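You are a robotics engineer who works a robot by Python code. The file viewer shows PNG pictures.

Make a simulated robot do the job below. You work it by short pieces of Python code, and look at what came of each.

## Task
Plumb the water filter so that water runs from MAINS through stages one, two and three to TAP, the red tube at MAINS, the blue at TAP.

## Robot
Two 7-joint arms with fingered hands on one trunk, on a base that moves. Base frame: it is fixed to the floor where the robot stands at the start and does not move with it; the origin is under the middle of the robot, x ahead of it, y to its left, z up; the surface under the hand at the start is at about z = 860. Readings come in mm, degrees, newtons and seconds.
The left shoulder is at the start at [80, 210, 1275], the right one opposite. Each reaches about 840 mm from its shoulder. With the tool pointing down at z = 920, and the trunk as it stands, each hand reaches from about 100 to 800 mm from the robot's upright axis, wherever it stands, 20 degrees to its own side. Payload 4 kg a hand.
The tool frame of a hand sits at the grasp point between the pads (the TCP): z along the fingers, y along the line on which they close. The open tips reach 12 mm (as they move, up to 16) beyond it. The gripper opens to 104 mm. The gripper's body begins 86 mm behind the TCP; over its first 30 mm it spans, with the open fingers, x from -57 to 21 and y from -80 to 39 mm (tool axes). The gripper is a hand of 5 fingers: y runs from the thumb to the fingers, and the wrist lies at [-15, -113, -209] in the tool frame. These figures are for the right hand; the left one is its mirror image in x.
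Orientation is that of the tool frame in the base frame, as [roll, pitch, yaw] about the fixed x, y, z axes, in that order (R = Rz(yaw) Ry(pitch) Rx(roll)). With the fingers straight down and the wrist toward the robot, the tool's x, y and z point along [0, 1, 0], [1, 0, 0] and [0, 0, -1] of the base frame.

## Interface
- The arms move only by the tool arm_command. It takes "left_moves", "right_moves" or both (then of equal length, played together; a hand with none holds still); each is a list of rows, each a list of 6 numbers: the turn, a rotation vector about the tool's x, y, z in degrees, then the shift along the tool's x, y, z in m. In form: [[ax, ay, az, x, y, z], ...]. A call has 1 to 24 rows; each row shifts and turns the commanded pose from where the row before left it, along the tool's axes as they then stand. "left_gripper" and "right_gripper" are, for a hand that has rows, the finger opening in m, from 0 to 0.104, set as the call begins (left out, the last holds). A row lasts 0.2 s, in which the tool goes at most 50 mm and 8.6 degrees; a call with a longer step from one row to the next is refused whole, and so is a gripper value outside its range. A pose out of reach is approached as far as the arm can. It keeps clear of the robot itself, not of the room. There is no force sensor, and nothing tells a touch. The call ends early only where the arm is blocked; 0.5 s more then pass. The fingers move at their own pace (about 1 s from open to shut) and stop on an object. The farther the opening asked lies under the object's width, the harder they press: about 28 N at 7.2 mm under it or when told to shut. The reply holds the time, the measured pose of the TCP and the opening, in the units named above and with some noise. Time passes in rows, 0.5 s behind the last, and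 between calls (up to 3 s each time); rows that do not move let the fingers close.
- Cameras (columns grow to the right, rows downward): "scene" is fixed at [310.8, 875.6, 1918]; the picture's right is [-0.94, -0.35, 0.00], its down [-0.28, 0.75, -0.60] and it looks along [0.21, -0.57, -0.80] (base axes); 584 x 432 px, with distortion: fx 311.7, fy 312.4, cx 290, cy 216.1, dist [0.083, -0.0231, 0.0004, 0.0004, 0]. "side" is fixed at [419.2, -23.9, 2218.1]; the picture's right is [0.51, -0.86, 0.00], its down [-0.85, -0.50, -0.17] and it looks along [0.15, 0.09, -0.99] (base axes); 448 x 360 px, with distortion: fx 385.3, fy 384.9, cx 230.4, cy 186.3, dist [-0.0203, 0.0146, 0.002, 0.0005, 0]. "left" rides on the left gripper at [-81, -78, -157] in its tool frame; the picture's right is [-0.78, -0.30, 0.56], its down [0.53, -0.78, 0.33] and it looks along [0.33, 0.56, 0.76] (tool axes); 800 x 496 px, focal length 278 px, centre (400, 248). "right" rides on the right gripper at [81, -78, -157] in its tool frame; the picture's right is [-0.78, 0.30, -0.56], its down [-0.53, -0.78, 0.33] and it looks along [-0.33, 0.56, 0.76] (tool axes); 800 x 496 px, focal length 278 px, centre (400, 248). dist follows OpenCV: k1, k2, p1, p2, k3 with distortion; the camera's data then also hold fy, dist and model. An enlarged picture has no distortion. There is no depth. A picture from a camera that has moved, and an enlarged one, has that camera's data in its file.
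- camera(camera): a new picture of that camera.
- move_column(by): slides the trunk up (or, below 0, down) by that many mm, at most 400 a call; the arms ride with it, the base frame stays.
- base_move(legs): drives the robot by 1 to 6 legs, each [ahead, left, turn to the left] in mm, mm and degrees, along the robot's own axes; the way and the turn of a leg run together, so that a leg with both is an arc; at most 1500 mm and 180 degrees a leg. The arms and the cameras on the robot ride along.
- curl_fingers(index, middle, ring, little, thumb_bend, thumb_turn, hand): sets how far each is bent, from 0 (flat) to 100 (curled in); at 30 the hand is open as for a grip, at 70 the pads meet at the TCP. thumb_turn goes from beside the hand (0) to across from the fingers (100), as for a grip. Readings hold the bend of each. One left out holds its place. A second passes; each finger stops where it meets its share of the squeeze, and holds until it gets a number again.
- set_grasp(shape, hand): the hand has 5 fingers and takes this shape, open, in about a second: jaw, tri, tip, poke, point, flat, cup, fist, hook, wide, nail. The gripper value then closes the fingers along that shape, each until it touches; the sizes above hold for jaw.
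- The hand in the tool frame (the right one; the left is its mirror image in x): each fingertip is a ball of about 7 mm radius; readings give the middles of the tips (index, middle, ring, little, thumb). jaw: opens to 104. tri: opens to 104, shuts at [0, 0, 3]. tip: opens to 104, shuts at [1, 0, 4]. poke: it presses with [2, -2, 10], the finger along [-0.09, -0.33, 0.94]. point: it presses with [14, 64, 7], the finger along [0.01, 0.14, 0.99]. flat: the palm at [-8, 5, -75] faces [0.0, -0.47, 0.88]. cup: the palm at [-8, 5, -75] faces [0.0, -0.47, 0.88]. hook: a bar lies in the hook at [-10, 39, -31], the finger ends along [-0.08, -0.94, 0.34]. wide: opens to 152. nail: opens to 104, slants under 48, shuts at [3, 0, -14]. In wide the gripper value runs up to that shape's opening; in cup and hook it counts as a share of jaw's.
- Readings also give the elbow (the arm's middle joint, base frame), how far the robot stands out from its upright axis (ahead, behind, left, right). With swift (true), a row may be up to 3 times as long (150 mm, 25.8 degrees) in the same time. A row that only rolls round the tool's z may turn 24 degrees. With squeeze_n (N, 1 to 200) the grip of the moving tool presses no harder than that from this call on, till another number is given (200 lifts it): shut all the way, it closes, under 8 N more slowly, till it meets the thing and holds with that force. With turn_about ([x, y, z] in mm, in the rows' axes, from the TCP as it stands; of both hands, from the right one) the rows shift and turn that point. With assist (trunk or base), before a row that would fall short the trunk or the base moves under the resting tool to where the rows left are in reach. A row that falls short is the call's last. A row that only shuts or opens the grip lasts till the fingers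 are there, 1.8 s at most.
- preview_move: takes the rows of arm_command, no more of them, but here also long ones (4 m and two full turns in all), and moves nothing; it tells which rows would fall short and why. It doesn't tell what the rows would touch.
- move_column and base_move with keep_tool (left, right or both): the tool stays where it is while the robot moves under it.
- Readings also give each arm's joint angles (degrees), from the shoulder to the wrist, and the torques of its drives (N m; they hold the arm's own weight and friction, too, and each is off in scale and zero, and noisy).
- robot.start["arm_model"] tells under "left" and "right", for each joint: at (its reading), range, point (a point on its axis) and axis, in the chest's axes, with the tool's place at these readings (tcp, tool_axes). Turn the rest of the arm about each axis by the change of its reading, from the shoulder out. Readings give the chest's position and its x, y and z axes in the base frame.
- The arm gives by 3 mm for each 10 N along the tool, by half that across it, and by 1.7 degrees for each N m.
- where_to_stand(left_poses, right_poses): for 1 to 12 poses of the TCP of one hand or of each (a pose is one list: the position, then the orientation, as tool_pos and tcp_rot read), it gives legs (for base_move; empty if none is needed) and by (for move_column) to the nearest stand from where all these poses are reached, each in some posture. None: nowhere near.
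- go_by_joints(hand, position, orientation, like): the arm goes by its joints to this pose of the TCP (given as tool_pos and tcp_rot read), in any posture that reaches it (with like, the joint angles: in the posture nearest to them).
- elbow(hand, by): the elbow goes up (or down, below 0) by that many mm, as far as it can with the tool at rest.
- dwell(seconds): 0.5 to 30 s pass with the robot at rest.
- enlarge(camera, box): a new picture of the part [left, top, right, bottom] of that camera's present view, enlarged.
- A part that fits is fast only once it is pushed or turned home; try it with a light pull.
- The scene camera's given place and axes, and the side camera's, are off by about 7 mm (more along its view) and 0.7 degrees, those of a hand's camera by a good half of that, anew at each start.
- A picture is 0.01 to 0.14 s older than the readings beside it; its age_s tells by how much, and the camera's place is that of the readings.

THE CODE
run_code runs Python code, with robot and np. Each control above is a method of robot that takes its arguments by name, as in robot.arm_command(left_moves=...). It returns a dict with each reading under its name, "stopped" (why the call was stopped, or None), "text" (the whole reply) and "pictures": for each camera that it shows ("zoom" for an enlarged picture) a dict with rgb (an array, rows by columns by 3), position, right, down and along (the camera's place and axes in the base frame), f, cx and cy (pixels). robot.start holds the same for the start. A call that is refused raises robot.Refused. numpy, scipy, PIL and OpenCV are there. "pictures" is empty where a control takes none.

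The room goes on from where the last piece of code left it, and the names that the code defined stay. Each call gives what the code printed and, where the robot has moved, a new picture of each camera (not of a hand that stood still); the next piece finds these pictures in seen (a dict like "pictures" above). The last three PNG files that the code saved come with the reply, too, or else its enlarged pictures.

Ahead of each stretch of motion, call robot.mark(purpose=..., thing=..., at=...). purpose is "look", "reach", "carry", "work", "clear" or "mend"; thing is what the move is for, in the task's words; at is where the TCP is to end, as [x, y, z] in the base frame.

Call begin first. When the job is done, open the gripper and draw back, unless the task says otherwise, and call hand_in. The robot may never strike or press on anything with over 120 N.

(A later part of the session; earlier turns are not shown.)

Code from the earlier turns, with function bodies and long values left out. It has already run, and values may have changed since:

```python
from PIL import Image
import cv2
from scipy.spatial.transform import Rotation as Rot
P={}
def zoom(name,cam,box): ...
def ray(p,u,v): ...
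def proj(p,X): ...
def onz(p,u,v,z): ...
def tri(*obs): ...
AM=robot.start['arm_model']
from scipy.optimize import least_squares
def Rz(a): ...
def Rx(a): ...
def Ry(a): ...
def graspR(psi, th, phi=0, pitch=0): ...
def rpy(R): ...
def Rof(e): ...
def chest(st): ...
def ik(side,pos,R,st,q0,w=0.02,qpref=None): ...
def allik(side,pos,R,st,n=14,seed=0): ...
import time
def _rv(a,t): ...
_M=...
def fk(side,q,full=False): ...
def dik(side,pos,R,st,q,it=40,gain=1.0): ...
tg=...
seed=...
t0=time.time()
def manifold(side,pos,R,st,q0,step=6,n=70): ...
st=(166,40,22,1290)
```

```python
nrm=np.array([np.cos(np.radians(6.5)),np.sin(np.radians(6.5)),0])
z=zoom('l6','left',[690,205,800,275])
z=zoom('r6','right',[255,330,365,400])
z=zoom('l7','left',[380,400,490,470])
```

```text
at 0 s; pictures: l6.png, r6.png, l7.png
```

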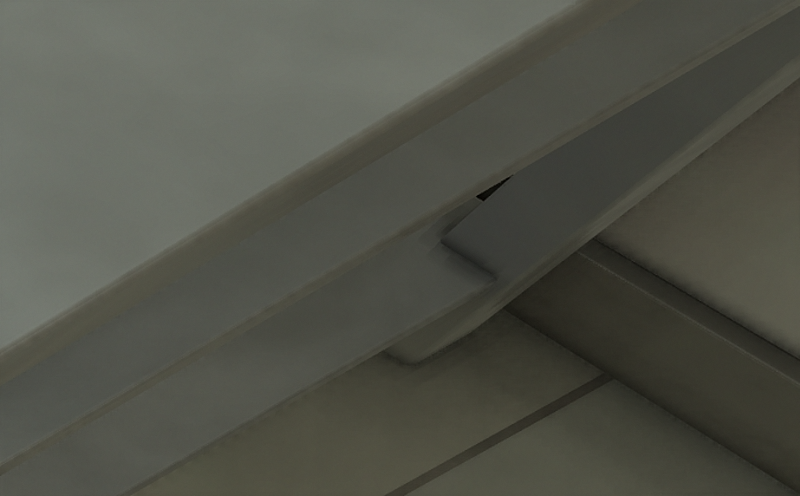

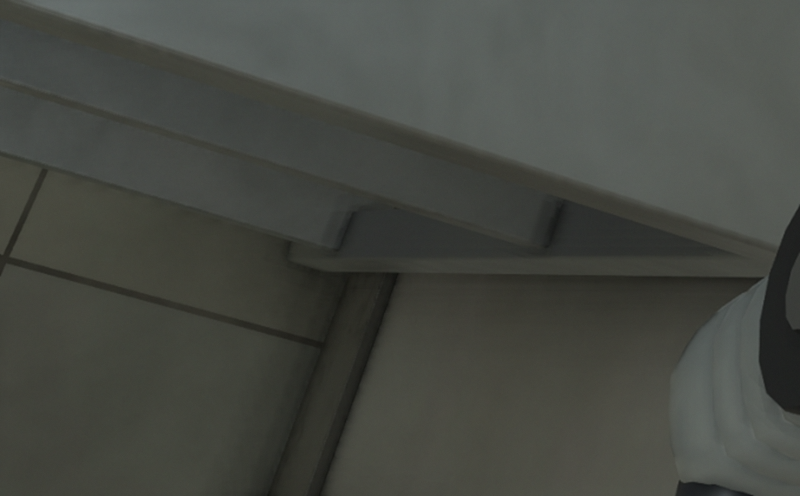

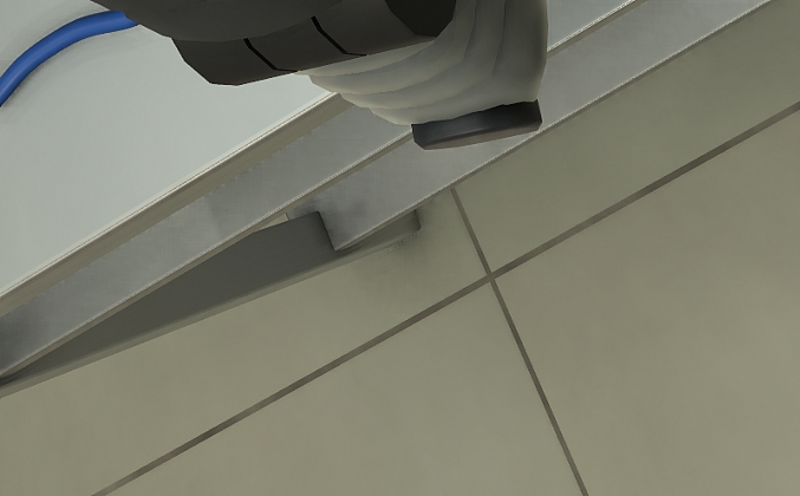

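```python
for a,b in (((P['l6'],497,281),(P['r6'],335,250)),((P['l6'],415,364),(P['r6'],290,262))):
    X,r=tri(a,b); print(X,r,X@nrm)
for z in (0,150,200,250): print(z,onz(P['l6'],497,281,z)@nrm,onz(P['r6'],335,250,z)@nrm,onz(P['l7'],338,250,z)@nrm, 'foot',onz(P['l6'],415,364,z)@nrm,onz(P['r6'],290,262,z)@nrm)
print('top edge',onz(P['l4'],799,255,860)@nrm,onz(P['r4'],0,81,860)@nrm)
base=np.array([160,40,0]); print('base front',base@nrm+290)
for st in ((160,40,20,1290),(155,60,20,1290),(160,30,25,1290)):
    print(st,[ (k,round(dik('right',p,graspR(psi,28,phi),st,seed[k] if psi<40 else [20,10,-20,80,10,-50,30])[3]),round(dik('right',p,graspR(psi,28,phi),st,seed[k] if psi<40 else [20,10,-20,80,10,-50,30])[1])) for k,(p,psi,phi) in tg.items()])
```

```text
[ 551.83 -488.76  140.74] [6.9, 6.9] 492.950150740506
[ 548.65 -497.5    13.  ] [6.6, 6.6] 488.80386221591294
0 496.29863279164664 511.02049546941305 489.3440947578454 foot 482.9953026093587 496.3450116340464
150 485.4014216377104 499.0939700913295 479.17414287961344 foot 473.4892651359462 485.8936069256036
200 481.76901791973165 495.1184616319682 475.78415892020274 foot 470.320585978142 482.40980535612266
250 478.1366142017529 491.14295317260724 472.3941749607921 foot 467.1519068203379 478.9260037866418
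top edge 466.6484526769774 479.133479355389
base front 453.4996254589703
(160, 40, 20, 1290) [('redL', 64, 0), ('MAINS', 39, 0), ('3IN', 34, 0), ('TAP', 34, 0), ('w1R', 16, 0), ('w2R', 19, 0), ('bR', 14, 0), ('w1L', 46, 0), ('w2L', 45, 0), ('bL', 28, 0), ('redR', 22, 0)]
(155, 60, 20, 1290) [('redL', 64, 0), ('MAINS', 40, 0), ('3IN', 34, 0), ('TAP', 27, 0), ('w1R', 16, 0), ('w2R', 19, 0), ('bR', 16, 0), ('w1L', 44, 0), ('w2L', 43, 0), ('bL', 24, 0), ('redR', 24, 0)]
(160, 30, 25, 1290) [('redL', 63, 0), ('MAINS', 38, 0), ('3IN', 34, 0), ('TAP', 35, 0), ('w1R', 17, 0), ('w2R', 20, 0), ('bR', 16, 0), ('w1L', 43, 0), ('w2L', 43, 0), ('bL', 28, 0), ('redR', 22, 0)]
at 0 s; pictures: none, as the robot has not moved
```

```python
LOG=[]
def show(r,keys=None):
    global last
    last=r; LOG.append({k:v for k,v in r.items() if k!='pictures'})
    for k in keys or ['t','stopped','right_tool_pos','right_tcp_rot','right_opening','right_joint angles','right_elbow']:
        print(k,r.get(k))
for k in ('l1','l2','l3','l4','l5','l6','l7'): P[k]['tcp']=(np.array(robot.start['left_tool_pos']),Rof(robot.start['left_tcp_rot']))
robot.mark(purpose="reach",thing="red tube",at=[700,60,1335])
r=robot.set_grasp(shape="tip",hand="right"); print(r['text'])
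r=robot.base_move(legs=[[163,12,22]]); print(r['text']); last=r
```

```text
t: 0.9
left_tool_pos: [460.2, 178.6, 1278.1]
left_tcp_rot: [-179.7, 0.0, 90.2]
left_opening: 103.7
left_shape: jaw
left_bend: [30.0, 30.0, 30.0, 30.0, 30.0, 97.0]
left_fingertips: [[-6.6, 57.4, 3.3], [10.5, 59.0, 3.8], [27.9, 60.6, -0.2], [43.2, 57.1, -19.5], [0.1, -58.5, 2.2]]
left_joint angles: [43.3, 98.7, -46.1, 103.4, 75.4, -111.2, 52.4]
left_joint torques: [-0.19, 10.05, 3.82, -1.92, -0.76, 0.59, 0.03]
left_elbow: [286.6, 423.2, 1306.7]
right_tool_pos: [485.1, -222.7, 1335.2]
right_tcp_rot: [-179.9, 0.1, 90.1]
right_opening: 103.2
right_shape: tip
right_bend: [31.0, 90.0, 92.0, 92.0, 30.0, 97.0]
right_fingertips: [[1.4, 58.7, 2.6], [-9.4, -4.4, -41.9], [-24.6, -8.6, -50.0], [-36.1, -9.3, -55.1], [-0.6, -58.8, 2.1]]
right_joint angles: [42.1, 101.4, -38.4, 89.7, 71.8, -115.5, 38.5]
right_joint torques: [0.17, 9.77, 3.24, -0.54, -0.33, 0.37, 0.06]
right_elbow: [293.0, -419.8, 1316.8]
trunk travel left (down, up): [-650.0, 190.0]
robot x, y, heading: [-0.9, -0.3, -0.0]
stands out: [553.0, 270.0, 501.0, 496.0]
chest position: [4.1, -0.7, 1275.1]
chest axes: [[1.0, 0.0, -0.0026], [0.0, 1.0, 0.0001], [0.0026, -0.0001, 1.0]]
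t: 3.0
left_tool_pos: [516.0, 382.5, 1277.1]
left_tcp_rot: [-179.7, 0.1, 112.3]
left_opening: 103.7
left_shape: jaw
left_bend: [30.0, 30.0, 30.0, 30.0, 30.0, 97.0]
left_fingertips: [[-6.6, 57.4, 3.3], [10.5, 59.0, 3.8], [27.9, 60.6, -0.2], [43.2, 57.1, -19.5], [0.1, -58.5, 2.2]]
left_joint angles: [43.2, 98.7, -46.2, 103.3, 75.4, -111.1, 52.3]
left_joint torques: [0.56, 10.91, 4.22, -1.6, -0.65, 0.48, 0.06]
left_elbow: [259.4, 544.1, 1305.6]
right_tool_pos: [691.5, 21.3, 1333.1]
right_tcp_rot: [-179.7, 0.0, 112.1]
right_opening: 104.2
right_shape: tip
right_bend: [30.0, 93.0, 95.0, 96.0, 30.0, 97.0]
right_fingertips: [[0.7, 57.9, 2.0], [-8.5, -3.6, -47.9], [-25.3, -7.6, -55.6], [-36.0, -8.6, -61.3], [0.2, -60.5, 1.2]]
right_joint angles: [41.9, 101.5, -38.5, 89.5, 71.7, -115.4, 38.5]
right_joint torques: [0.82, 10.41, 3.54, -0.21, -0.23, 0.29, 0.12]
right_elbow: [586.0, -232.9, 1320.9]
trunk travel left (down, up): [-650.0, 190.0]
robot x, y, heading: [154.0, 45.0, 21.9]
stands out: [556.0, 270.0, 501.0, 494.0]
chest position: [158.6, 45.2, 1274.3]
chest axes: [[0.9265, 0.3762, -0.0041], [-0.3762, 0.9265, -0.0004], [0.0037, 0.002, 1.0]]
at 3 s; pictures: scene, right, left, side
```

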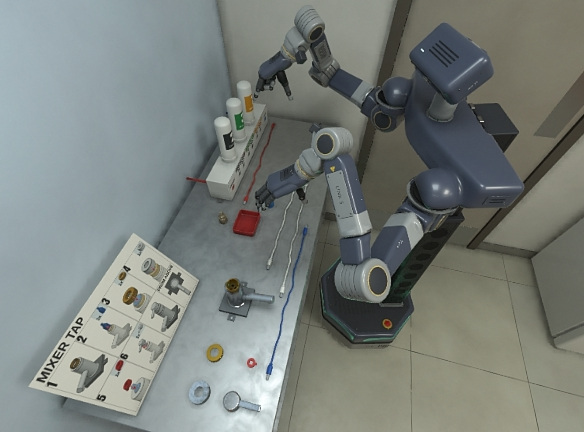

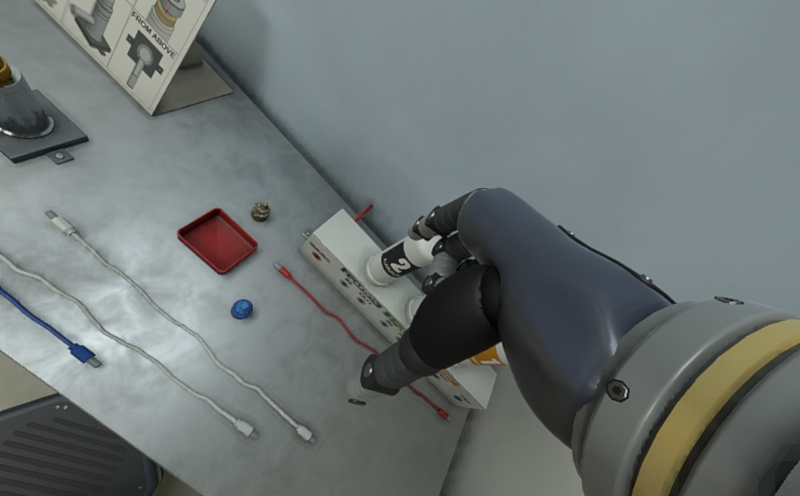

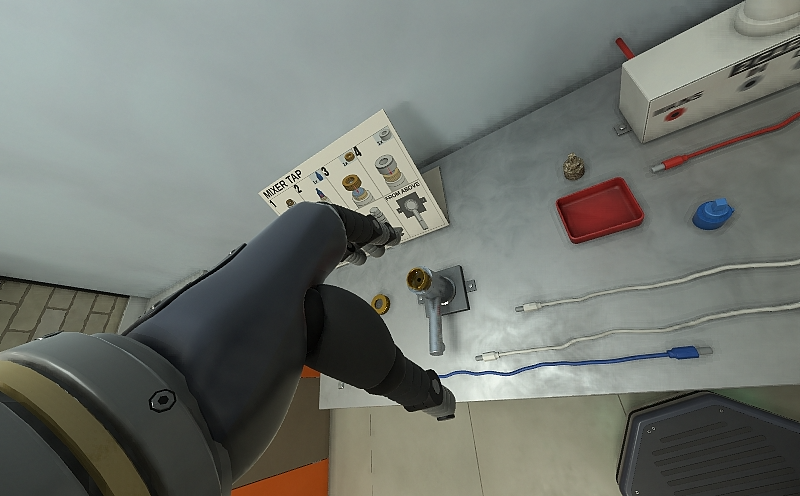

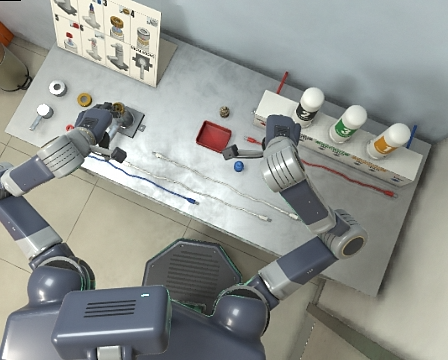

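```python
def zoom(name,cam,box):
    r=robot.enlarge(camera=cam,box=[int(round(b)) for b in box]); z=r['pictures']['zoom']
    if cam in('left','right'):
        z['tcp']=(np.array(last[cam+'_tool_pos']),Rof(last[cam+'_tcp_rot']))
    z['cam']=cam; z['t']=last['t']
    P[name]=z
    Image.fromarray(z['rgb']).save(f'/workdir/{name}.png')
    return z
zoom('c5','scene',[240,25,340,105])
zoom('r7','right',[262,220,395,320])
zoom('r8','right',[380,340,513,430])
print(seen['right']['position'],P['r7']['position'],P['r8']['position'],seen['right']['along'],P['r7']['along'])
print(robot.camera(camera='right')['text'])
```

```text
[ 590.9   67.6 1491.7] [ 590.9   67.6 1491.7] [ 590.9   67.6 1491.7] [ 0.64 -0.1  -0.76] [ 0.64 -0.1  -0.76]
taken
at 3 s; pictures: c5.png, r7.png, r8.png
```

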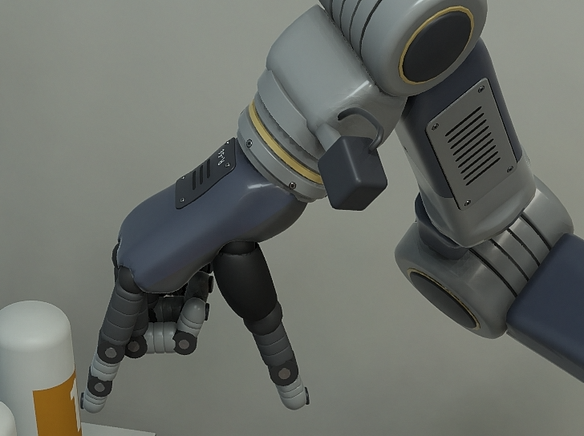

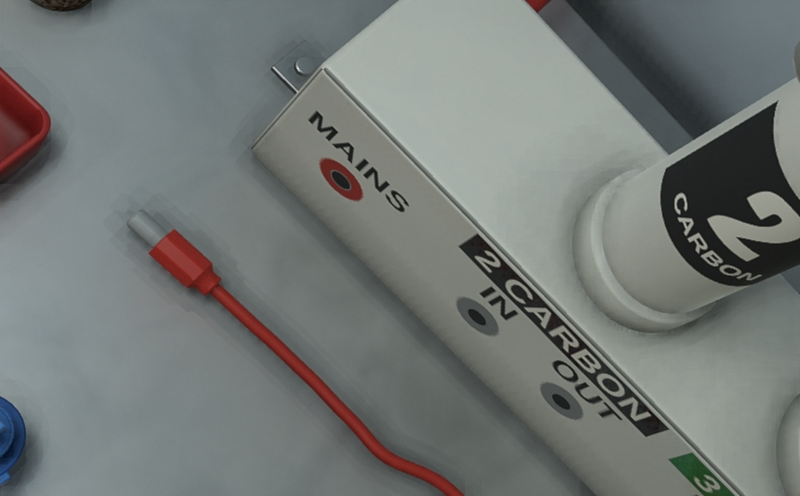

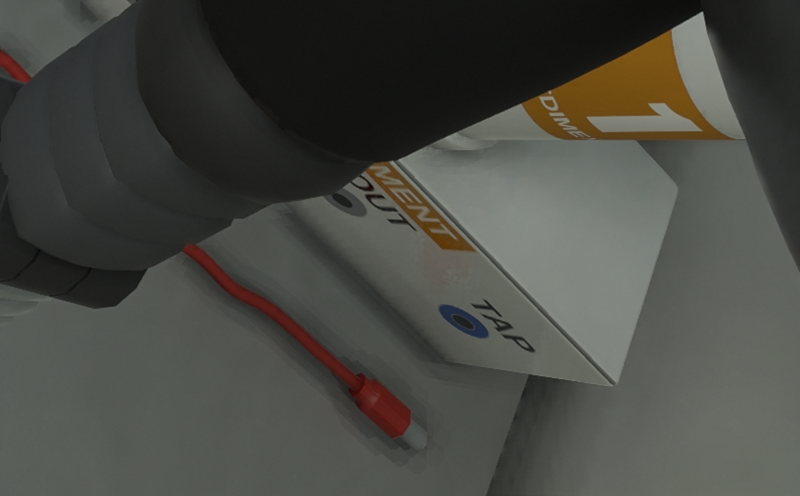

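```python
zoom('l8','left',[610,55,800,180])
zoom('r9','right',[215,385,348,468])
zoom('s3','side',[350,150,425,210])
```

```text
at 3 s; pictures: l8.png, r9.png, s3.png
```

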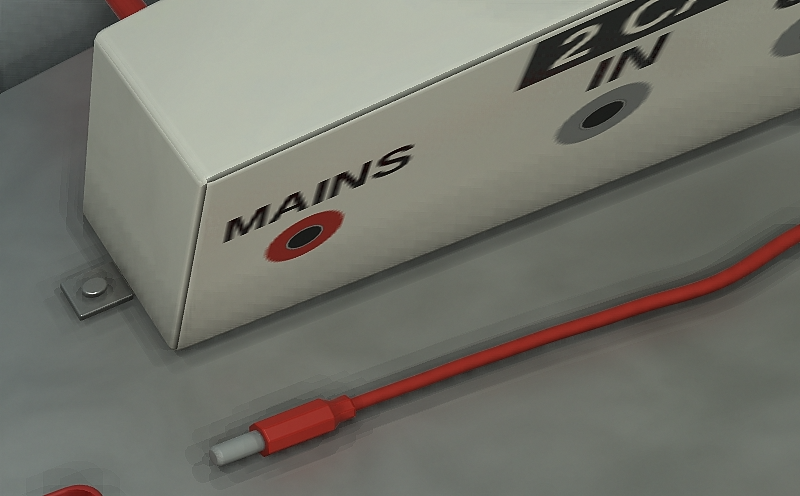

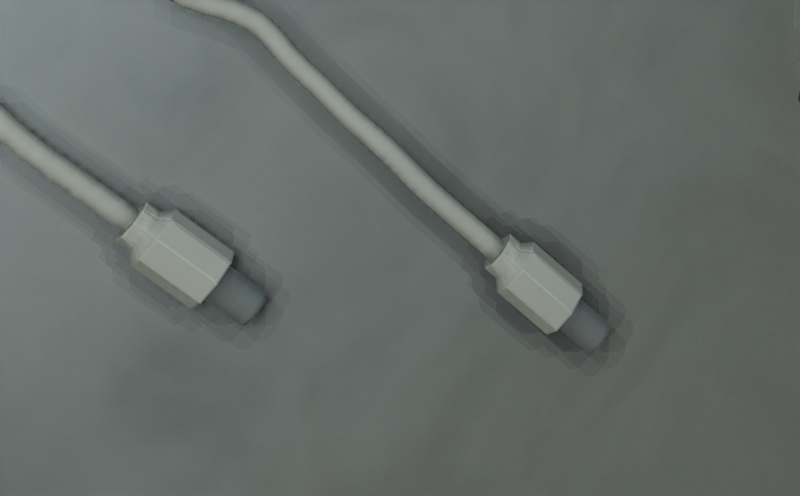

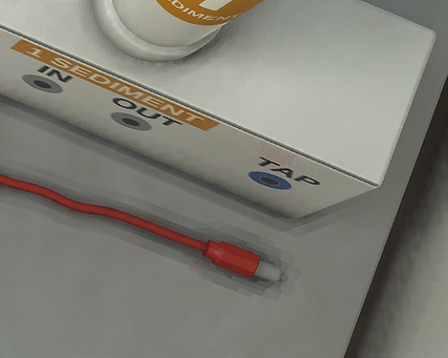

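```python
for k in P:
    if 'cam' not in P[k]:
        P[k]['cam']={'l':'left','r':'right','s':'side','c':'scene'}[k[0]]; P[k]['t']=0.0
PORTS=['MAINS','2IN','2OUT','3IN','3OUT','1IN','1OUT','TAP']
OBS=[] # (picture, point name, u, v, sigma_px)
def add(pic,sig=1.5,**kw):
    for n,(u,v) in kw.items(): OBS.append((pic,n.lstrip('_'),u,v,sig))
add('l1',MAINS=(244,268),_2IN=(389,141),_2OUT=(488,54),ctl=(133,256),cbl=(219,366),screw=(153,329))
add('r1',MAINS=(284,175),_2IN=(516,316),_2OUT=(653,399),cbl=(170,194))
add('l2',_3IN=(129,419),_3OUT=(244,319),_1IN=(416,169),_1OUT=(545,56))
add('r2',_2OUT=(56,10),_3IN=(197,94),_3OUT=(289,150),_1IN=(410,224),_1OUT=(490,273))
add('r7',MAINS=(341,180),_2IN=(477,316),_2OUT=(561,400),ctl=(326,69),cbl=(252,150),screw=(305,66))
add('r8',_1OUT=(344,200),TAP=(463,322),ctr=(615,384))
add('l8',MAINS=(304,237),_2IN=(603,114),ctl=(207,183),cbl=(176,349),screw=(94,286))
add('s3',_1IN=(43,84),_1OUT=(131,121),TAP=(269,181),ctr=(379,185))
add('l1',3,rLt=(263,446),rLb=(333,385)); add('r1',3,rLt=(41,271),rLb=(181,342)); add('r7',3,rLt=(133,217),rLb=(211,286)); add('l8',3,rLt=(212,456),rLb=(350,407))
add('l3',3,w1Rt=(522,71),w1Rb=(384,163),w2Rt=(376,339),w2Rb=(248,427)); add('r3',3,w1Rt=(612,317),w1Rb=(489,265),w2Rt=(281,321),w2Rb=(128,268)); add('r9',3,w1Rt=(603,343),w1Rb=(497,251),w2Rt=(260,312),w2Rb=(133,221))
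add('r2',3,rRt=(604,444),rRb=(546,415)); add('r8',3,rRt=(423,444),rRb=(358,385)); add('s3',3,rRt=(280,274),rRb=(206,249))
CAMS=['right','left','side','scene']
CAL={c:np.zeros(6) for c in CAMS}; PN={}
def corr(p,cal=None,pn=None):
    # corrected camera; corrections in the camera's own axes
    c=(cal or CAL)[p['cam']]
    C=np.array([p['right'],p['down'],p['along']]).T
    U,_,Vt=np.linalg.svd(C); C=U@Vt
    pos=np.array(p['position'])+C@c[:3]; C=C@Rot.from_rotvec(np.radians(c[3:])).as_matrix()
    n=(PN if pn is None else pn).get((p['cam'],p['t']))
    if n is not None:
        Rn=Rot.from_rotvec(np.radians(n[3:])).as_matrix(); piv=pos+C@np.array([150,40,130])*np.array([1,1,1]) if False else (p['tcp'][0] if 'tcp' in p else pos)
        pos=piv+Rn@(pos-piv)+n[:3]; C=Rn@C
    q=dict(p); q.update(position=pos,right=C[:,0],down=C[:,1],along=C[:,2]); return q
BL=np.array([888.,-149,912,6.5,87,56,78]) # centre, yaw, spacings
def portpos(name,b=None):
    b=BL if b is None else b
    e,s,g=b[4:7]; offs=[e+1.5*s+g,1.5*s+g,.5*s+g,.5*s,-.5*s,-.5*s-g,-1.5*s-g,-e-1.5*s-g]
    a=np.radians(b[3]); return b[:3]+offs[PORTS.index(name)]*np.array([-np.sin(a),np.cos(a),0])
PTS={}
def bundle(verbose=True):
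    global BL
    names=sorted({o[1] for o in OBS if o[1] not in PORTS})
    for n in names:
        if n not in PTS: PTS[n]=tri(*[(corr(P[o[0]]),o[2],o[3]) for o in OBS if o[1]==n])[0]
    keys=sorted({(P[o[0]]['cam'],P[o[0]]['t']) for o in OBS if P[o[0]]['cam'] in('left','right')})
    x0=np.r_[BL,np.concatenate([CAL[c] for c in CAMS]),np.concatenate([PN.get(k,np.zeros(6)) for k in keys]),np.concatenate([PTS[n] for n in names])]
    pics=sorted({o[0] for o in OBS})
    def unpack(x):
        cal={c:x[7+6*i:13+6*i] for i,c in enumerate(CAMS)}; o=31
        pn={k:x[o+6*i:o+6*i+6] for i,k in enumerate(keys)}; o+=6*len(keys)
        return x[:7],cal,pn,{n:x[o+3*i:o+3*i+3] for i,n in enumerate(names)}
    def f(x):
        b,cal,pn,pts=unpack(x); cp={k:corr(P[k],cal,pn) for k in pics}; r=[]
        pp={n:portpos(n,b) for n in PORTS}; pp.update(pts)
        for pic,n,u,v,s in OBS: r.append((proj(cp[pic],pp[n])-[u,v])/s)
        for c in CAMS: r.append(cal[c]/(np.array([3,3,4,.35,.35,.35]) if c in('left','right') else np.array([5,5,10,.6,.6,.6])))
        for k in keys: r.append(pn[k]/np.array([.3,.3,.3,.07,.07,.07]))
        return np.concatenate(r)
    s=least_squares(f,x0,loss='soft_l1',f_scale=2,x_scale='jac',max_nfev=25)
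    b,cal,pn,pts=unpack(s.x); BL=b.copy(); CAL.update(cal); PN.update(pn); PTS.update(pts)
    cov=np.linalg.pinv(s.jac.T@s.jac); sd=np.sqrt(np.diag(cov))
    if verbose:
        print('block',BL,'sd',sd[:7]); 
        for i,c in enumerate(CAMS): print(c,CAL[c],'sd',sd[7+6*i:13+6*i])
        rr=s.fun[:2*len(OBS)].reshape(-1,2); print('rms',np.sqrt((rr**2).mean()),[(o[0],o[1],x.round(1)) for o,x in zip(OBS,rr) if np.abs(x).max()>2.5])
bundle()
for n in PTS: print(n,PTS[n])
for n in PORTS: print(n,portpos(n))
```

```text
block [ 890.24 -147.8   912.97    6.65   86.35   55.46   78.24] sd [4.99 3.77 4.18 0.23 0.56 0.44 0.62]
right [-1.7   4.21  0.17 -0.14 -0.09 -0.35] sd [2.65 2.58 2.9  0.2  0.2  0.16]
left [-3.14 -2.88  1.4   0.09 -0.06 -0.05] sd [2.65 2.39 2.75 0.2  0.19 0.2 ]
side [-0.42  0.74 -4.13 -0.21  0.1   0.08] sd [4.67 4.74 8.3  0.24 0.26 0.34]
scene [-0. -0.  0. -0. -0. -0.] sd [ 5.   5.  10.   0.6  0.6  0.6]
rms 0.3745939001934748 []
cbl [858.17 136.07 866.75]
ctl [860.15 135.38 968.14]
ctr [ 925.98 -431.83  969.15]
rLb [801.64  94.62 872.36]
rLt [795.28 139.43 871.33]
rRb [ 878.5  -391.68  871.32]
rRt [ 885.29 -436.03  873.13]
screw [904.97 155.36 869.2 ]
w1Rb [ 635.27 -139.84  869.82]
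w1Rt [ 639.68 -186.18  871.21]
w2Rb [575.15 -51.02 871.15]
w2Rt [582.23 -97.17 870.7 ]
MAINS [861.55  98.31 912.97]
2IN [871.55  12.55 912.97]
2OUT [877.97 -42.54 912.97]
3IN [ 887.03 -120.25  912.97]
3OUT [ 893.45 -175.34  912.97]
1IN [ 902.51 -253.05  912.97]
1OUT [ 908.93 -308.14  912.97]
TAP [ 918.93 -393.91  912.97]
at 3 s; pictures: none, as the robot has not moved
```

```python
from scipy.interpolate import PchipInterpolator, CubicSpline
from scipy.spatial.transform import Slerp, RotationSpline
TH=35; PINCH=np.array([1.0,0,3.5])
def cur(side='right'): return np.array(last[side+'_tool_pos'],float),Rof(last[side+'_tcp_rot'])
def tcp_for(pt,R,off=None): return np.array(pt,float)-R@(PINCH if off is None else off)
def plan(wps,vmax=42,wmax=7.5,start=None,ramp=2.0):
    p0,R0=start or cur()
    ps=np.array([p0]+[w[0] for w in wps],float); Rs=Rot.from_matrix([R0]+[w[1] for w in wps])
    d=np.maximum(np.linalg.norm(np.diff(ps,axis=0),axis=1)/vmax,np.degrees((Rs[:-1].inv()*Rs[1:]).magnitude())/wmax)+1e-6
    s=np.r_[0,np.cumsum(d)]; fp=PchipInterpolator(s,ps); fr=Slerp(s,Rs)
    u=np.linspace(0,s[-1],400); pp=fp(u); rr=fr(u)
    c=np.r_[0,np.cumsum(np.maximum(np.linalg.norm(np.diff(pp,axis=0),axis=1)/vmax,np.degrees((rr[:-1].inv()*rr[1:]).magnitude())/wmax)+1e-9)]
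    n=1
    while True:
        k=np.arange(n)+.5; v=np.minimum(1,np.minimum(k,n-k)/ramp) if ramp else np.ones(n)
        if v.sum()>=c[-1]: break
        n+=1
    uu=np.clip(np.interp(np.cumsum(v)/v.sum()*c[-1],c,u),0,s[-1])
    poses=[(p0,R0)]+[(fp(x),fr(x).as_matrix()) for x in uu]
    rows=[]
    for (a,A),(b,B) in zip(poses[:-1],poses[1:]):
        rows.append([float(x) for x in np.r_[np.degrees(Rot.from_matrix(A.T@B).as_rotvec()),A.T@(b-a)/1000]])
    return rows,poses
def move(wps,grip=None,pre=False,hold=0,quiet=False,**kw):
    pk={k:kw.pop(k) for k in ('vmax','wmax','ramp','start') if k in kw}
    rows,poses=plan(wps,**pk); rows+= [[0]*6]*hold
    assert len(rows)<=24,len(rows)
    if pre:
        print(len(rows),'rows;',robot.preview_move(right_moves=rows)['text']); return poses
    if grip is not None: kw['right_gripper']=grip/1000
    r=robot.arm_command(right_moves=rows,**kw)
    show(r,['t','stopped'] if quiet else None)
    p,R=cur(); print('rows',len(rows),'err',p-wps[-1][0],np.degrees(Rot.from_matrix(R@wps[-1][1].T).as_rotvec()))
    return r
def endpose(tip,back,d=29.5):
    a=np.array(tip)-np.array(back); a[2]=0; a/=np.linalg.norm(a)
    g=np.array(tip)-a*d; g[2]=(tip[2]+back[2])/2
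    return g,np.degrees(np.arctan2(a[1],a[0]))
g,psi=endpose(PTS['rLt'],PTS['rLb']); print(g,psi)
R=graspR(psi,TH)
wp=[(tcp_for(g+[-8,0,75],R),R)]
move(wp,pre=True)
robot.mark(purpose="reach",thing="red tube",at=[float(x) for x in tcp_for(g,R)])
r=move(wp,grip=34); print(r['right_fingertips'], r['pictures'].keys())
```

```text
[799.42 110.22 871.85] 98.07662611807093
12 rows; every row is in reach
right fingertips at the last pose, as now bent (base frame): [[847.0, 116.0, 951.0], [791.0, 73.0, 985.0], [790.0, 55.0, 983.0], [791.0, 42.0, 981.0], [730.0, 100.0, 950.0]]
t 6.4
stopped None
right_tool_pos [790.4, 107.5, 952.1]
right_tcp_rot [-180.0, -34.9, 97.9]
right_opening 35.6
right_joint angles [52.4, 45.7, -71.1, 82.7, 47.3, -49.1, 43.8]
right_elbow [480.2, -243.5, 1062.3]
rows 12 err [-1.42  0.08  2.96] [-0.1  -0.01 -0.18]
[[0.2, 23.9, 3.9], [-8.5, -3.6, -47.9], [-25.3, -7.6, -55.6], [-36.2, -9.0, -62.5], [0.6, -25.3, 2.7]] dict_keys([])
at 6 s; pictures: scene, right, side
```

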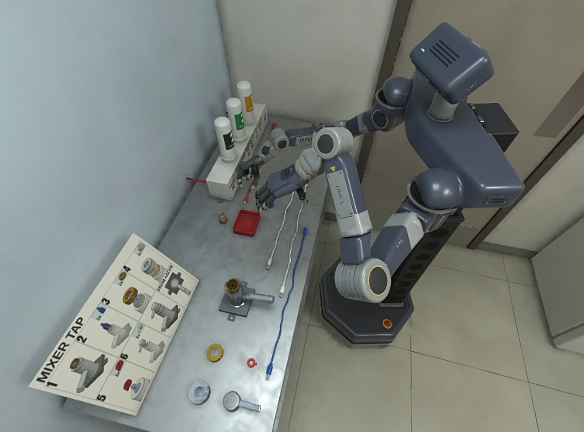

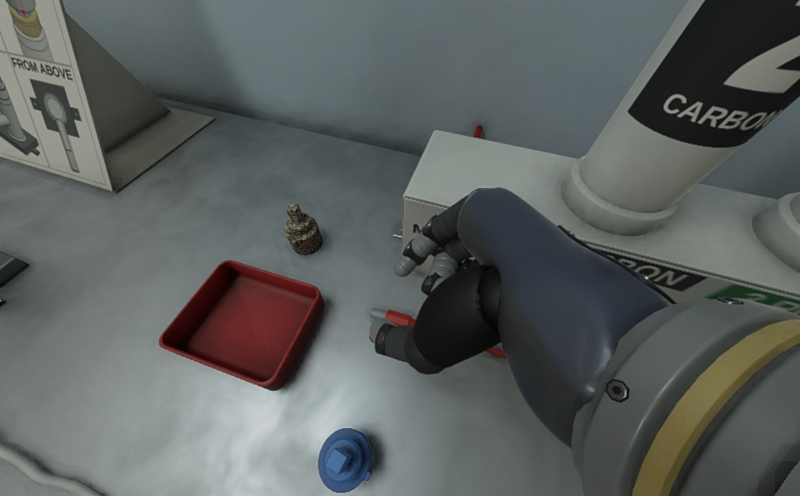

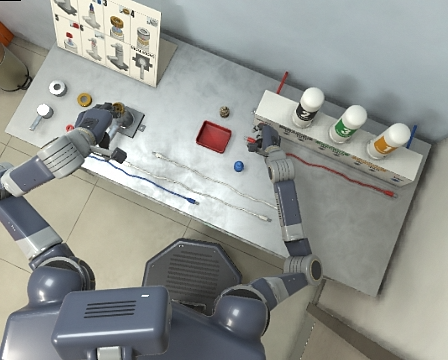

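```python
zoom('r10','right',[330,255,463,338+20])
zoom('r11','right',[350,170,483,253])
zoom('c6','scene',[205,140,302,212])
```

```text
at 6 s; pictures: r10.png, r11.png, c6.png
```

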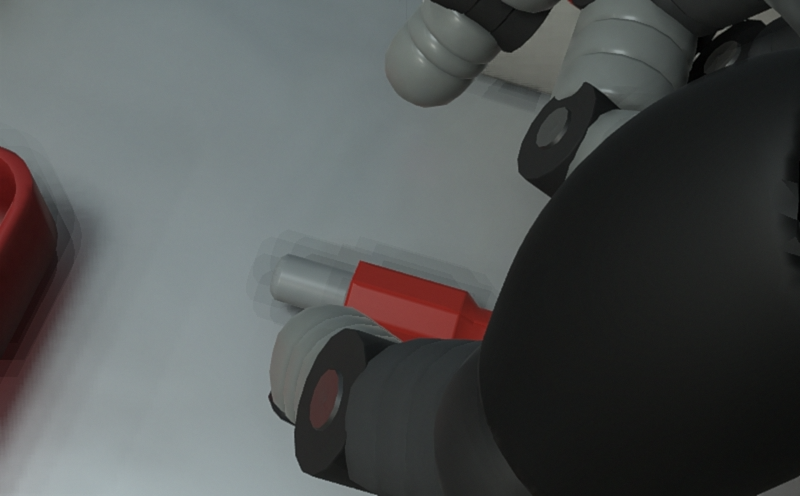

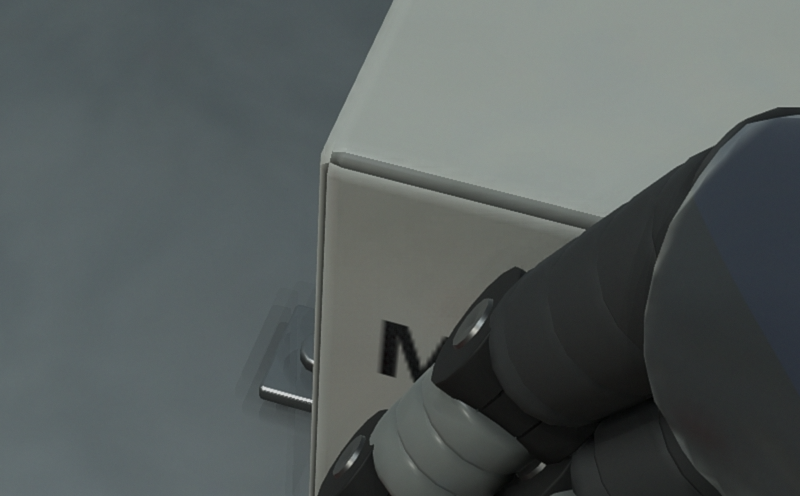

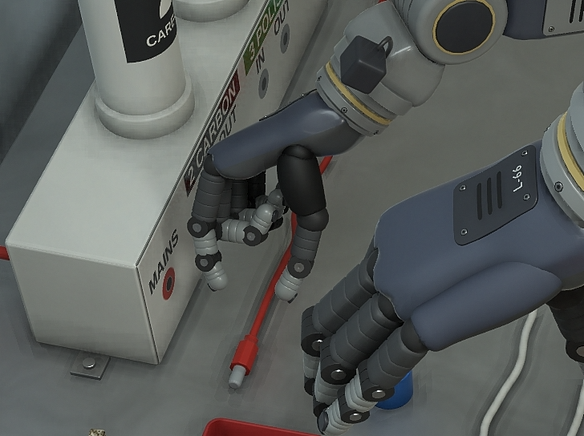

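```python
def overlay(name,pts=(),circ=(),lines=(),out=None,scale=1):
    p=corr(P[name]); im=P[name]['rgb'].copy()
    if scale!=1: im=cv2.resize(im,None,fx=scale,fy=scale,interpolation=cv2.INTER_CUBIC)
    f=lambda X:(proj(p,X)+.5)*scale-.5
    for X in pts:
        u=f(X)
        if np.abs(u).max()<5000: cv2.drawMarker(im,(int(round(u[0])),int(round(u[1]))),(0,255,0),cv2.MARKER_CROSS,9,1)
    for X,r in circ:
        d=X-p['position']; L=np.linalg.norm(d); d/=L; e1=np.cross(d,[0.1,0.2,1]);e1/=np.linalg.norm(e1);e2=np.cross(d,e1)
        c=np.array([f(X+r*(np.cos(a)*e1+np.sin(a)*e2)) for a in np.linspace(0,2*np.pi,40)])
        cv2.polylines(im,[(c*16).astype(np.int32)],True,(255,255,0),1,cv2.LINE_AA,4)
    for L in lines:
        c=np.array([f(X) for X in L]); cv2.polylines(im,[(c*16).astype(np.int32)],False,(0,255,255),1,cv2.LINE_AA,4)
    Image.fromarray(im).save(out or f'o_{name}.png')
def tips(r=None):
    r=r or last; p,R=np.array(r['right_tool_pos']),Rof(r['right_tcp_rot']); return [p+R@np.array(t) for t in r['right_fingertips']]
overlay('r10',pts=[PTS['rLt'],PTS['rLb'],PTS['cbl']],circ=[(t,7) for t in tips()])
overlay('r11',pts=[PTS['ctl'],PTS['screw']])
overlay('c6',pts=[PTS['ctl'],PTS['screw'],PTS['cbl'],PTS['rLt'],PTS['rLb']]+[portpos(n) for n in PORTS],circ=[(t,7) for t in tips()])
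```

```text
at 6 s; pictures: o_r10.png, o_r11.png, o_c6.png
```

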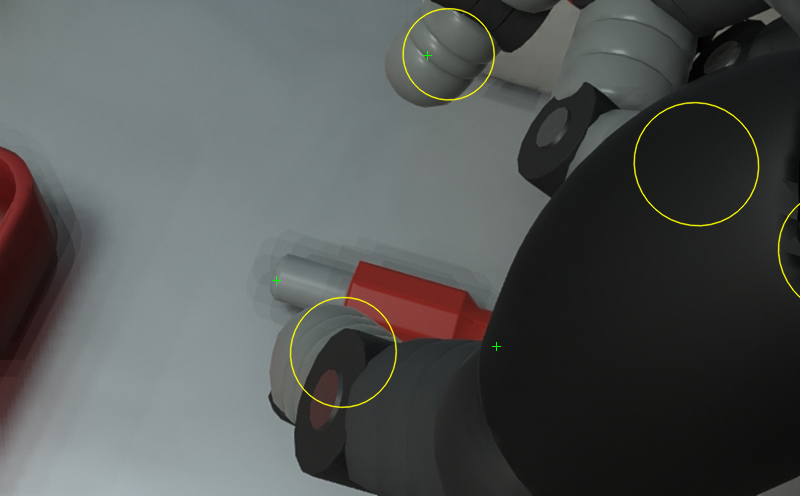

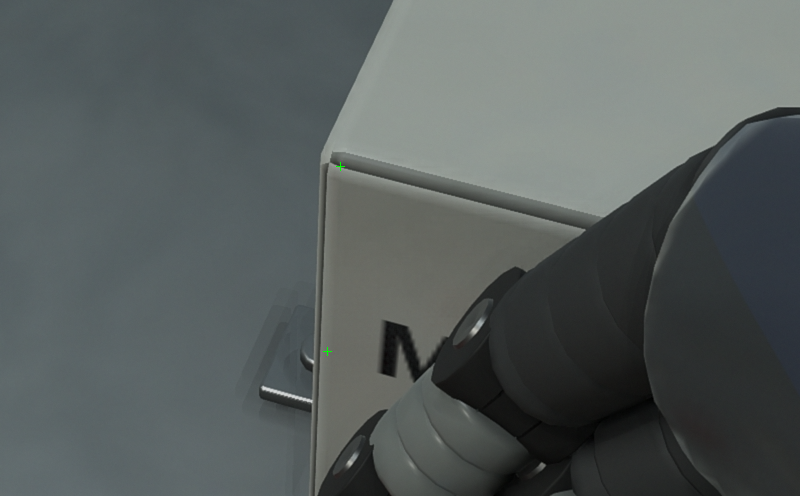

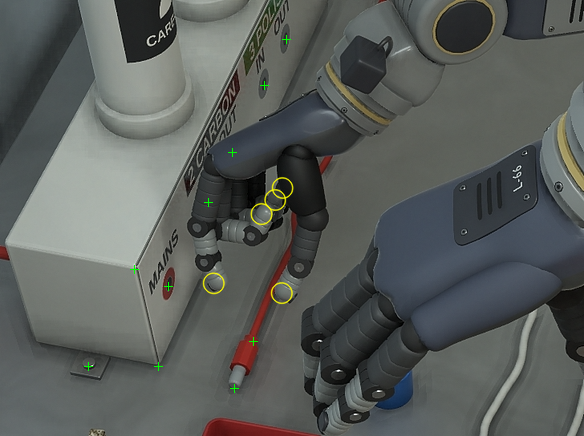

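```python
zoom('r12','right',[640,245,800,344])
zoom('r13','right',[280,413,413,496])
zoom('c7','scene',[215,100,312,172])
```

```text
at 6 s; pictures: r12.png, r13.png, c7.png
```

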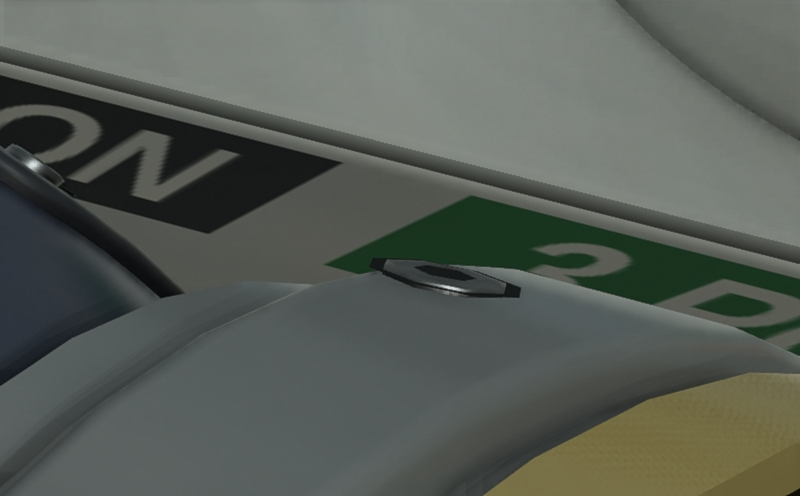

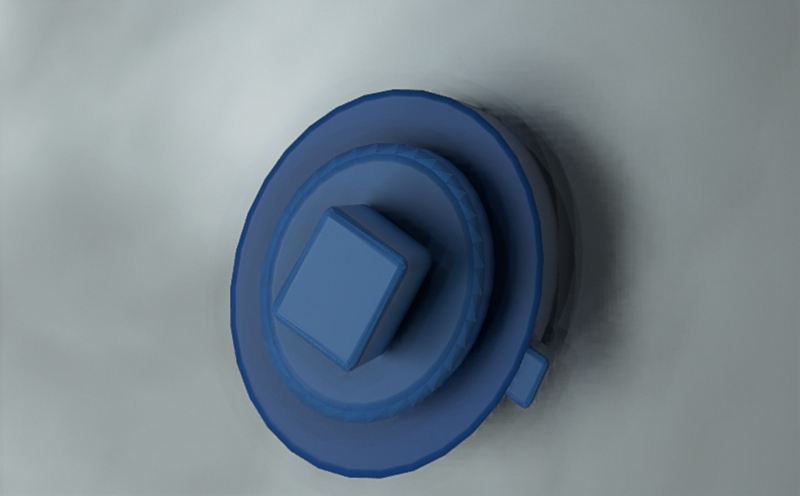

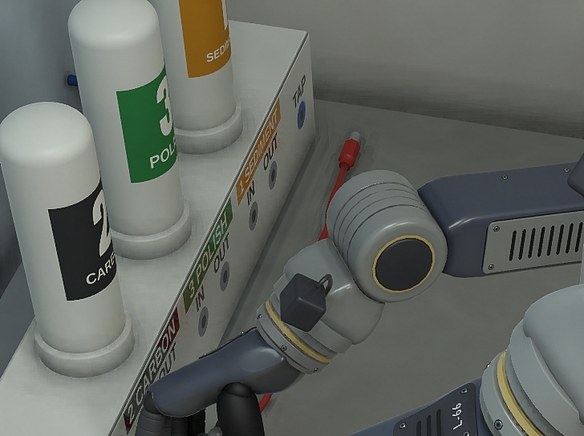

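```python
FIX={}
add('r12',4,L2tr=(345,163),L2br=(210,234),L3tl=(472,196),L3bl=(325,264))
add('r1',L2tl=(460,165),L2bl=(449,203),L2tr=(770,364),L2br=(753,394))
add('r2',L3bl=(163,20),L3tr=(384,130),L3br=(367,150),L1tl=(409,145),L1bl=(390,165),L1tr=(587,257),L1br=(567,274))
add('r7',L2tl=(475,235),L2bl=(458,247),L2tr=(667,429),L2br=(644,436),L3tl=(692,455),L3bl=(668,460))
add('r8',L1tr=(476,251),L1br=(442,249))
add('l1',L2tl=(294,115),L2bl=(307,145))
add('l2',L3tl=(40,376),L3bl=(52,415),L3tr=(304,141),L3br=(307,191),L1tl=(338,107),L1bl=(341,157),L2tr=(11,405),L2br=(22,443))
add('l8',2,L2tl=(537,41),L2bl=(516,91))
add('r10',4,rLt=(275,276)); add('r11',5,ctl=(332,163))
add('c6',MAINS=(170,283),_3IN=(263,83),_3OUT=(285,38),screw=(90,363),cbl=(160,364),ctl=(136,264)); add('c6',2.5,rLt=(234,387),rLb=(252,339))
add('c7',TAP=(301,114),_1OUT=(274,176),_1IN=(253,214),_3OUT=(225,275),_3IN=(203,320),ctr=(307,32)); add('c7',2.5,rRt=(357,132),rRb=(345,168))
tt=tips(); FIX['i6']=tt[0]; FIX['t6']=tt[4]
add('r10',6,i6=(428,66),t6=(322,362)); add('c6',2,i6=(217,281),t6=(286,291))
def bundle(verbose=True):
    global BL
    names=sorted({o[1] for o in OBS if o[1] not in PORTS and o[1] not in FIX})
    for n in names:
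        if n not in PTS: PTS[n]=tri(*[(corr(P[o[0]]),o[2],o[3]) for o in OBS if o[1]==n])[0]
    keys=sorted({(P[o[0]]['cam'],P[o[0]]['t']) for o in OBS if P[o[0]]['cam'] in('left','right')})
    x0=np.r_[BL,np.concatenate([CAL[c] for c in CAMS]),np.concatenate([PN.get(k,np.zeros(6)) for k in keys]),np.concatenate([PTS[n] for n in names])]
    pics=sorted({o[0] for o in OBS})
    def unpack(x):
        cal={c:x[7+6*i:13+6*i] for i,c in enumerate(CAMS)}; o=31
        pn={k:x[o+6*i:o+6*i+6] for i,k in enumerate(keys)}; o+=6*len(keys)
        return x[:7],cal,pn,{n:x[o+3*i:o+3*i+3] for i,n in enumerate(names)}
    def f(x):
        b,cal,pn,pts=unpack(x); cp={k:corr(P[k],cal,pn) for k in pics}; r=[]
        pp={n:portpos(n,b) for n in PORTS}; pp.update(pts); pp.update(FIX)
        for pic,n,u,v,s in OBS: r.append((proj(cp[pic],pp[n])-[u,v])/s)
        for c in CAMS: r.append(cal[c]/(np.array([3,3,4,.35,.35,.35]) if c in('left','right') else np.array([5,5,10,.6,.6,.6])))
        for k in keys: r.append(pn[k]/np.array([.3,.3,.3,.07,.07,.07]))
        return np.concatenate(r)
    s=least_squares(f,x0,loss='soft_l1',f_scale=2,x_scale='jac',max_nfev=12)
    b,cal,pn,pts=unpack(s.x); BL=b.copy(); CAL.update(cal); PN.update(pn); PTS.update(pts)
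    cov=np.linalg.pinv(s.jac.T@s.jac); sd=np.sqrt(np.diag(cov))
    if verbose:
        print('block',BL,'sd',sd[:7]); 
        for i,c in enumerate(CAMS): print(c,CAL[c],'sd',sd[7+6*i:13+6*i])
        rr=s.fun[:2*len(OBS)].reshape(-1,2); print('rms',np.sqrt((rr**2).mean()),[(o[0],o[1],x.round(1)) for o,x in zip(OBS,rr) if np.abs(x).max()>2])
bundle()
for n in PTS: print(n,PTS[n])
for n in PORTS: print(n,portpos(n))
print(PN)
```

```text
block [ 894.69 -149.37  912.3     6.79   86.74   55.73   78.68] sd [1.27 1.07 1.61 0.15 0.36 0.31 0.42]
right [ 0.77  2.93 -0.   -0.09 -0.04 -0.43] sd [0.77 0.73 1.27 0.1  0.1  0.11]
left [-2.92 -3.8   1.17  0.16 -0.13 -0.17] sd [1.93 1.78 1.58 0.16 0.16 0.14]
side [-0.38  0.43 -6.32 -0.14  0.23 -0.02] sd [4.67 4.7  8.27 0.21 0.22 0.31]
scene [-1.07  3.65 -8.05  0.06 -0.05  0.09] sd [4.34 4.13 5.78 0.18 0.18 0.21]
rms 0.43839641452583505 []
cbl [861.94 135.78 865.71]
ctl [863.29 135.07 968.39]
ctr [ 930.79 -434.38  969.5 ]
rLb [805.51  94.15 870.92]
rLt [799.16 139.07 869.48]
rRb [ 884.23 -395.36  868.57]
rRt [ 890.05 -438.83  873.08]
screw [908.6 155.2 868.8]
w1Rb [ 638.5  -141.69  868.65]
w1Rt [ 643.01 -188.25  870.05]
w2Rb [577.91 -52.51 870.02]
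w2Rt [585.11 -98.86 869.56]
L1bl [ 903.41 -223.43  946.82]
L1br [ 918.   -342.56  946.87]
L1tl [ 904.14 -223.7   967.83]
L1tr [ 917.53 -341.59  968.47]
L2bl [871.81  43.91 947.13]
L2br [885.32 -75.14 947.39]
L2tl [871.52  43.48 967.9 ]
L2tr [885.26 -75.38 968.09]
L3bl [887.46 -90.02 947.31]
L3br [ 903.17 -209.18  944.36]
L3tl [887.64 -90.37 967.82]
L3tr [ 901.4  -208.52  967.67]
MAINS [865.27  97.91 912.3 ]
2IN [875.52  11.78 912.3 ]
2OUT [882.1  -43.56 912.3 ]
3IN [ 891.4 -121.7  912.3]
3OUT [ 897.99 -177.04  912.3 ]
1IN [ 907.28 -255.17  912.3 ]
1OUT [ 913.87 -310.51  912.3 ]
TAP [ 924.11 -396.64  912.3 ]
{('left', 0.0): array([ 0.  , -0.01,  0.02, -0.01,  0.01, -0.01]), ('left', 3.0): array([ 0.03,  0.03, -0.  ,  0.01, -0.01,  0.02]), ('right', 0.0): array([ 0.01,  0.01, -0.04,  0.01,  0.01,  0.01]), ('right', 3.0): array([-0.02, -0.05, -0.02, -0.01,  0.  ,  0.01]), ('right', 6.4): array([ 0.01, -0.02,  0.06,  0.  , -0.  , -0.01])}
at 6 s; pictures: none, as the robot has not moved
```

```python
ZP=869.5
g,psi=endpose(PTS['rLt'],PTS['rLb']); g[2]=ZP+1.5; print(g,psi)
R=graspR(psi,TH)
r=move([(tcp_for(g+[0,0,25],R),R),(tcp_for(g,R),R)],vmax=25,ramp=2)
print(r['right_fingertips'],[t.round(1) for t in tips()])
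def zpinch(name='zp'): return zoom(name,'right',[335,258,468,341])
zpinch('r14'); overlay('r14',pts=[PTS['rLt'],PTS['rLb']],circ=[(t,7) for t in tips()[::4]])
zoom('c8','scene',[205,150,302,222])
Image.fromarray(P['c8']['rgb']).save('c8.png')
```

```text
[803.29 109.86 871.  ] 98.04777436202559
t 8.0
stopped None
right_tool_pos [804.6, 106.5, 872.1]
right_tcp_rot [179.8, -35.1, 98.3]
right_opening 35.6
right_joint angles [49.4, 41.4, -72.5, 69.0, 51.4, -36.8, 33.3]
right_elbow [472.1, -226.0, 1046.5]
rows 6 err [ 0.92 -0.56 -1.19] [ 0.12 -0.15  0.14]
[[0.2, 23.9, 3.9], [-8.5, -3.6, -47.9], [-25.3, -7.6, -55.6], [-36.2, -9.0, -62.5], [0.6, -25.3, 2.7]] [array([827.9, 112.3, 869.1]), array([805.9,  71.8, 906.4]), array([804.5,  53.3, 903. ]), array([804.9,  40.3, 902.4]), array([779.3, 104.9, 870.2])]
at 8 s; pictures: scene, right, side, o_r14.png, c8.png, c8.png
```

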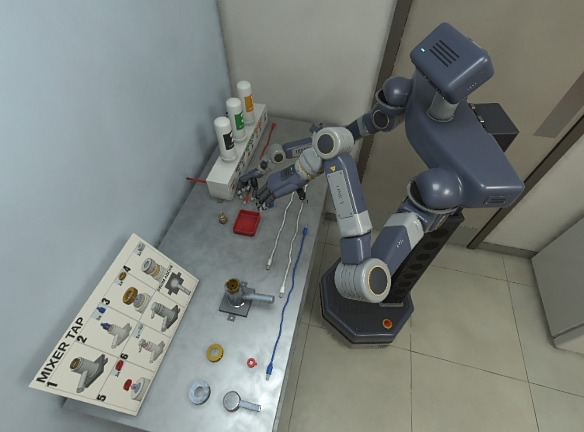

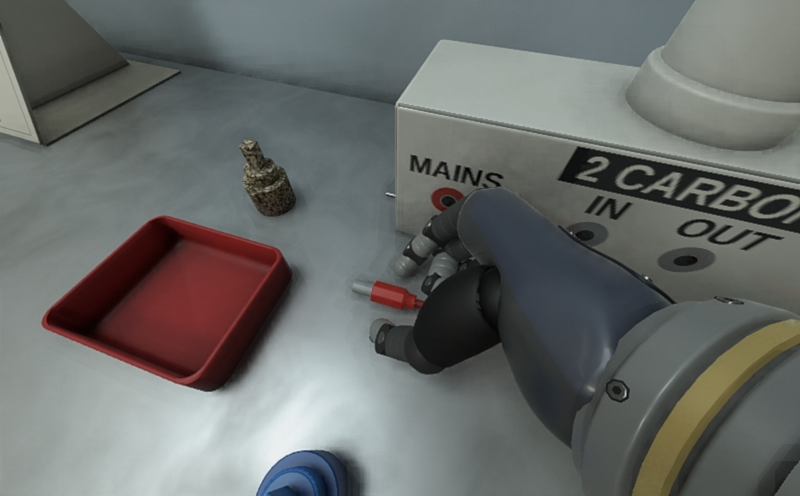

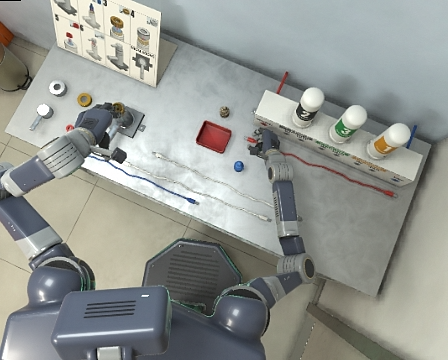

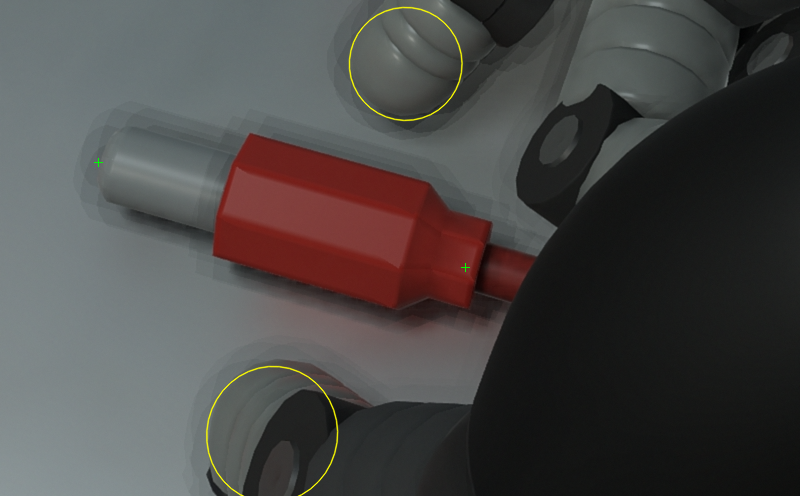

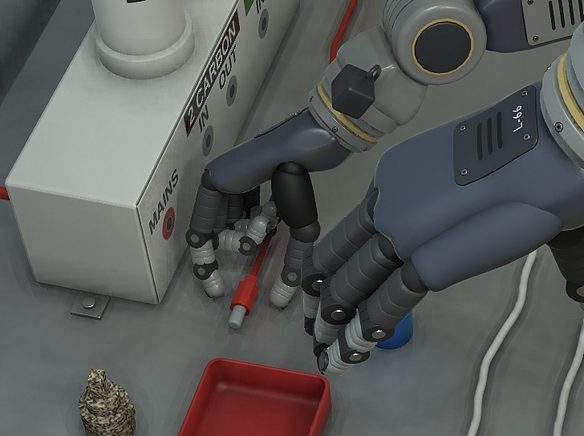

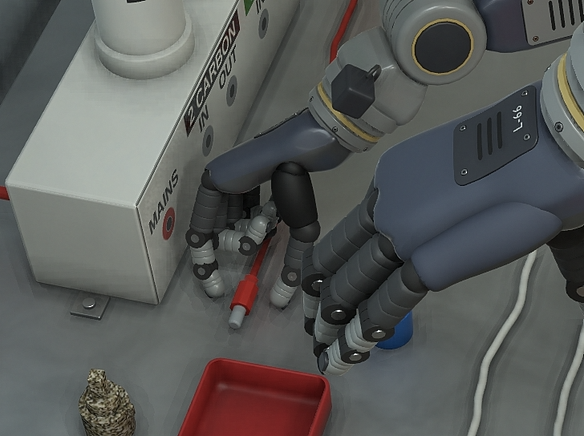

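```python
def enh(name,box,s=2,out='enh.png',gamma=0.6):
    im=P[name]['rgb'][box[1]:box[3],box[0]:box[2]].astype(np.float32)
    lo,hi=np.percentile(im,0.5),np.percentile(im,99.8); im=np.clip((im-lo)/(hi-lo),0,1)**gamma
    im=cv2.resize((im*255).astype(np.uint8),None,fx=s,fy=s,interpolation=cv2.INTER_CUBIC); Image.fromarray(im).save(out)
enh('r14',[70,90,550,340],2,'e1.png',0.7)
zoom('r15','right',[560,140,800,290])
```

```text
at 8 s; pictures: e1.png, r15.png
```

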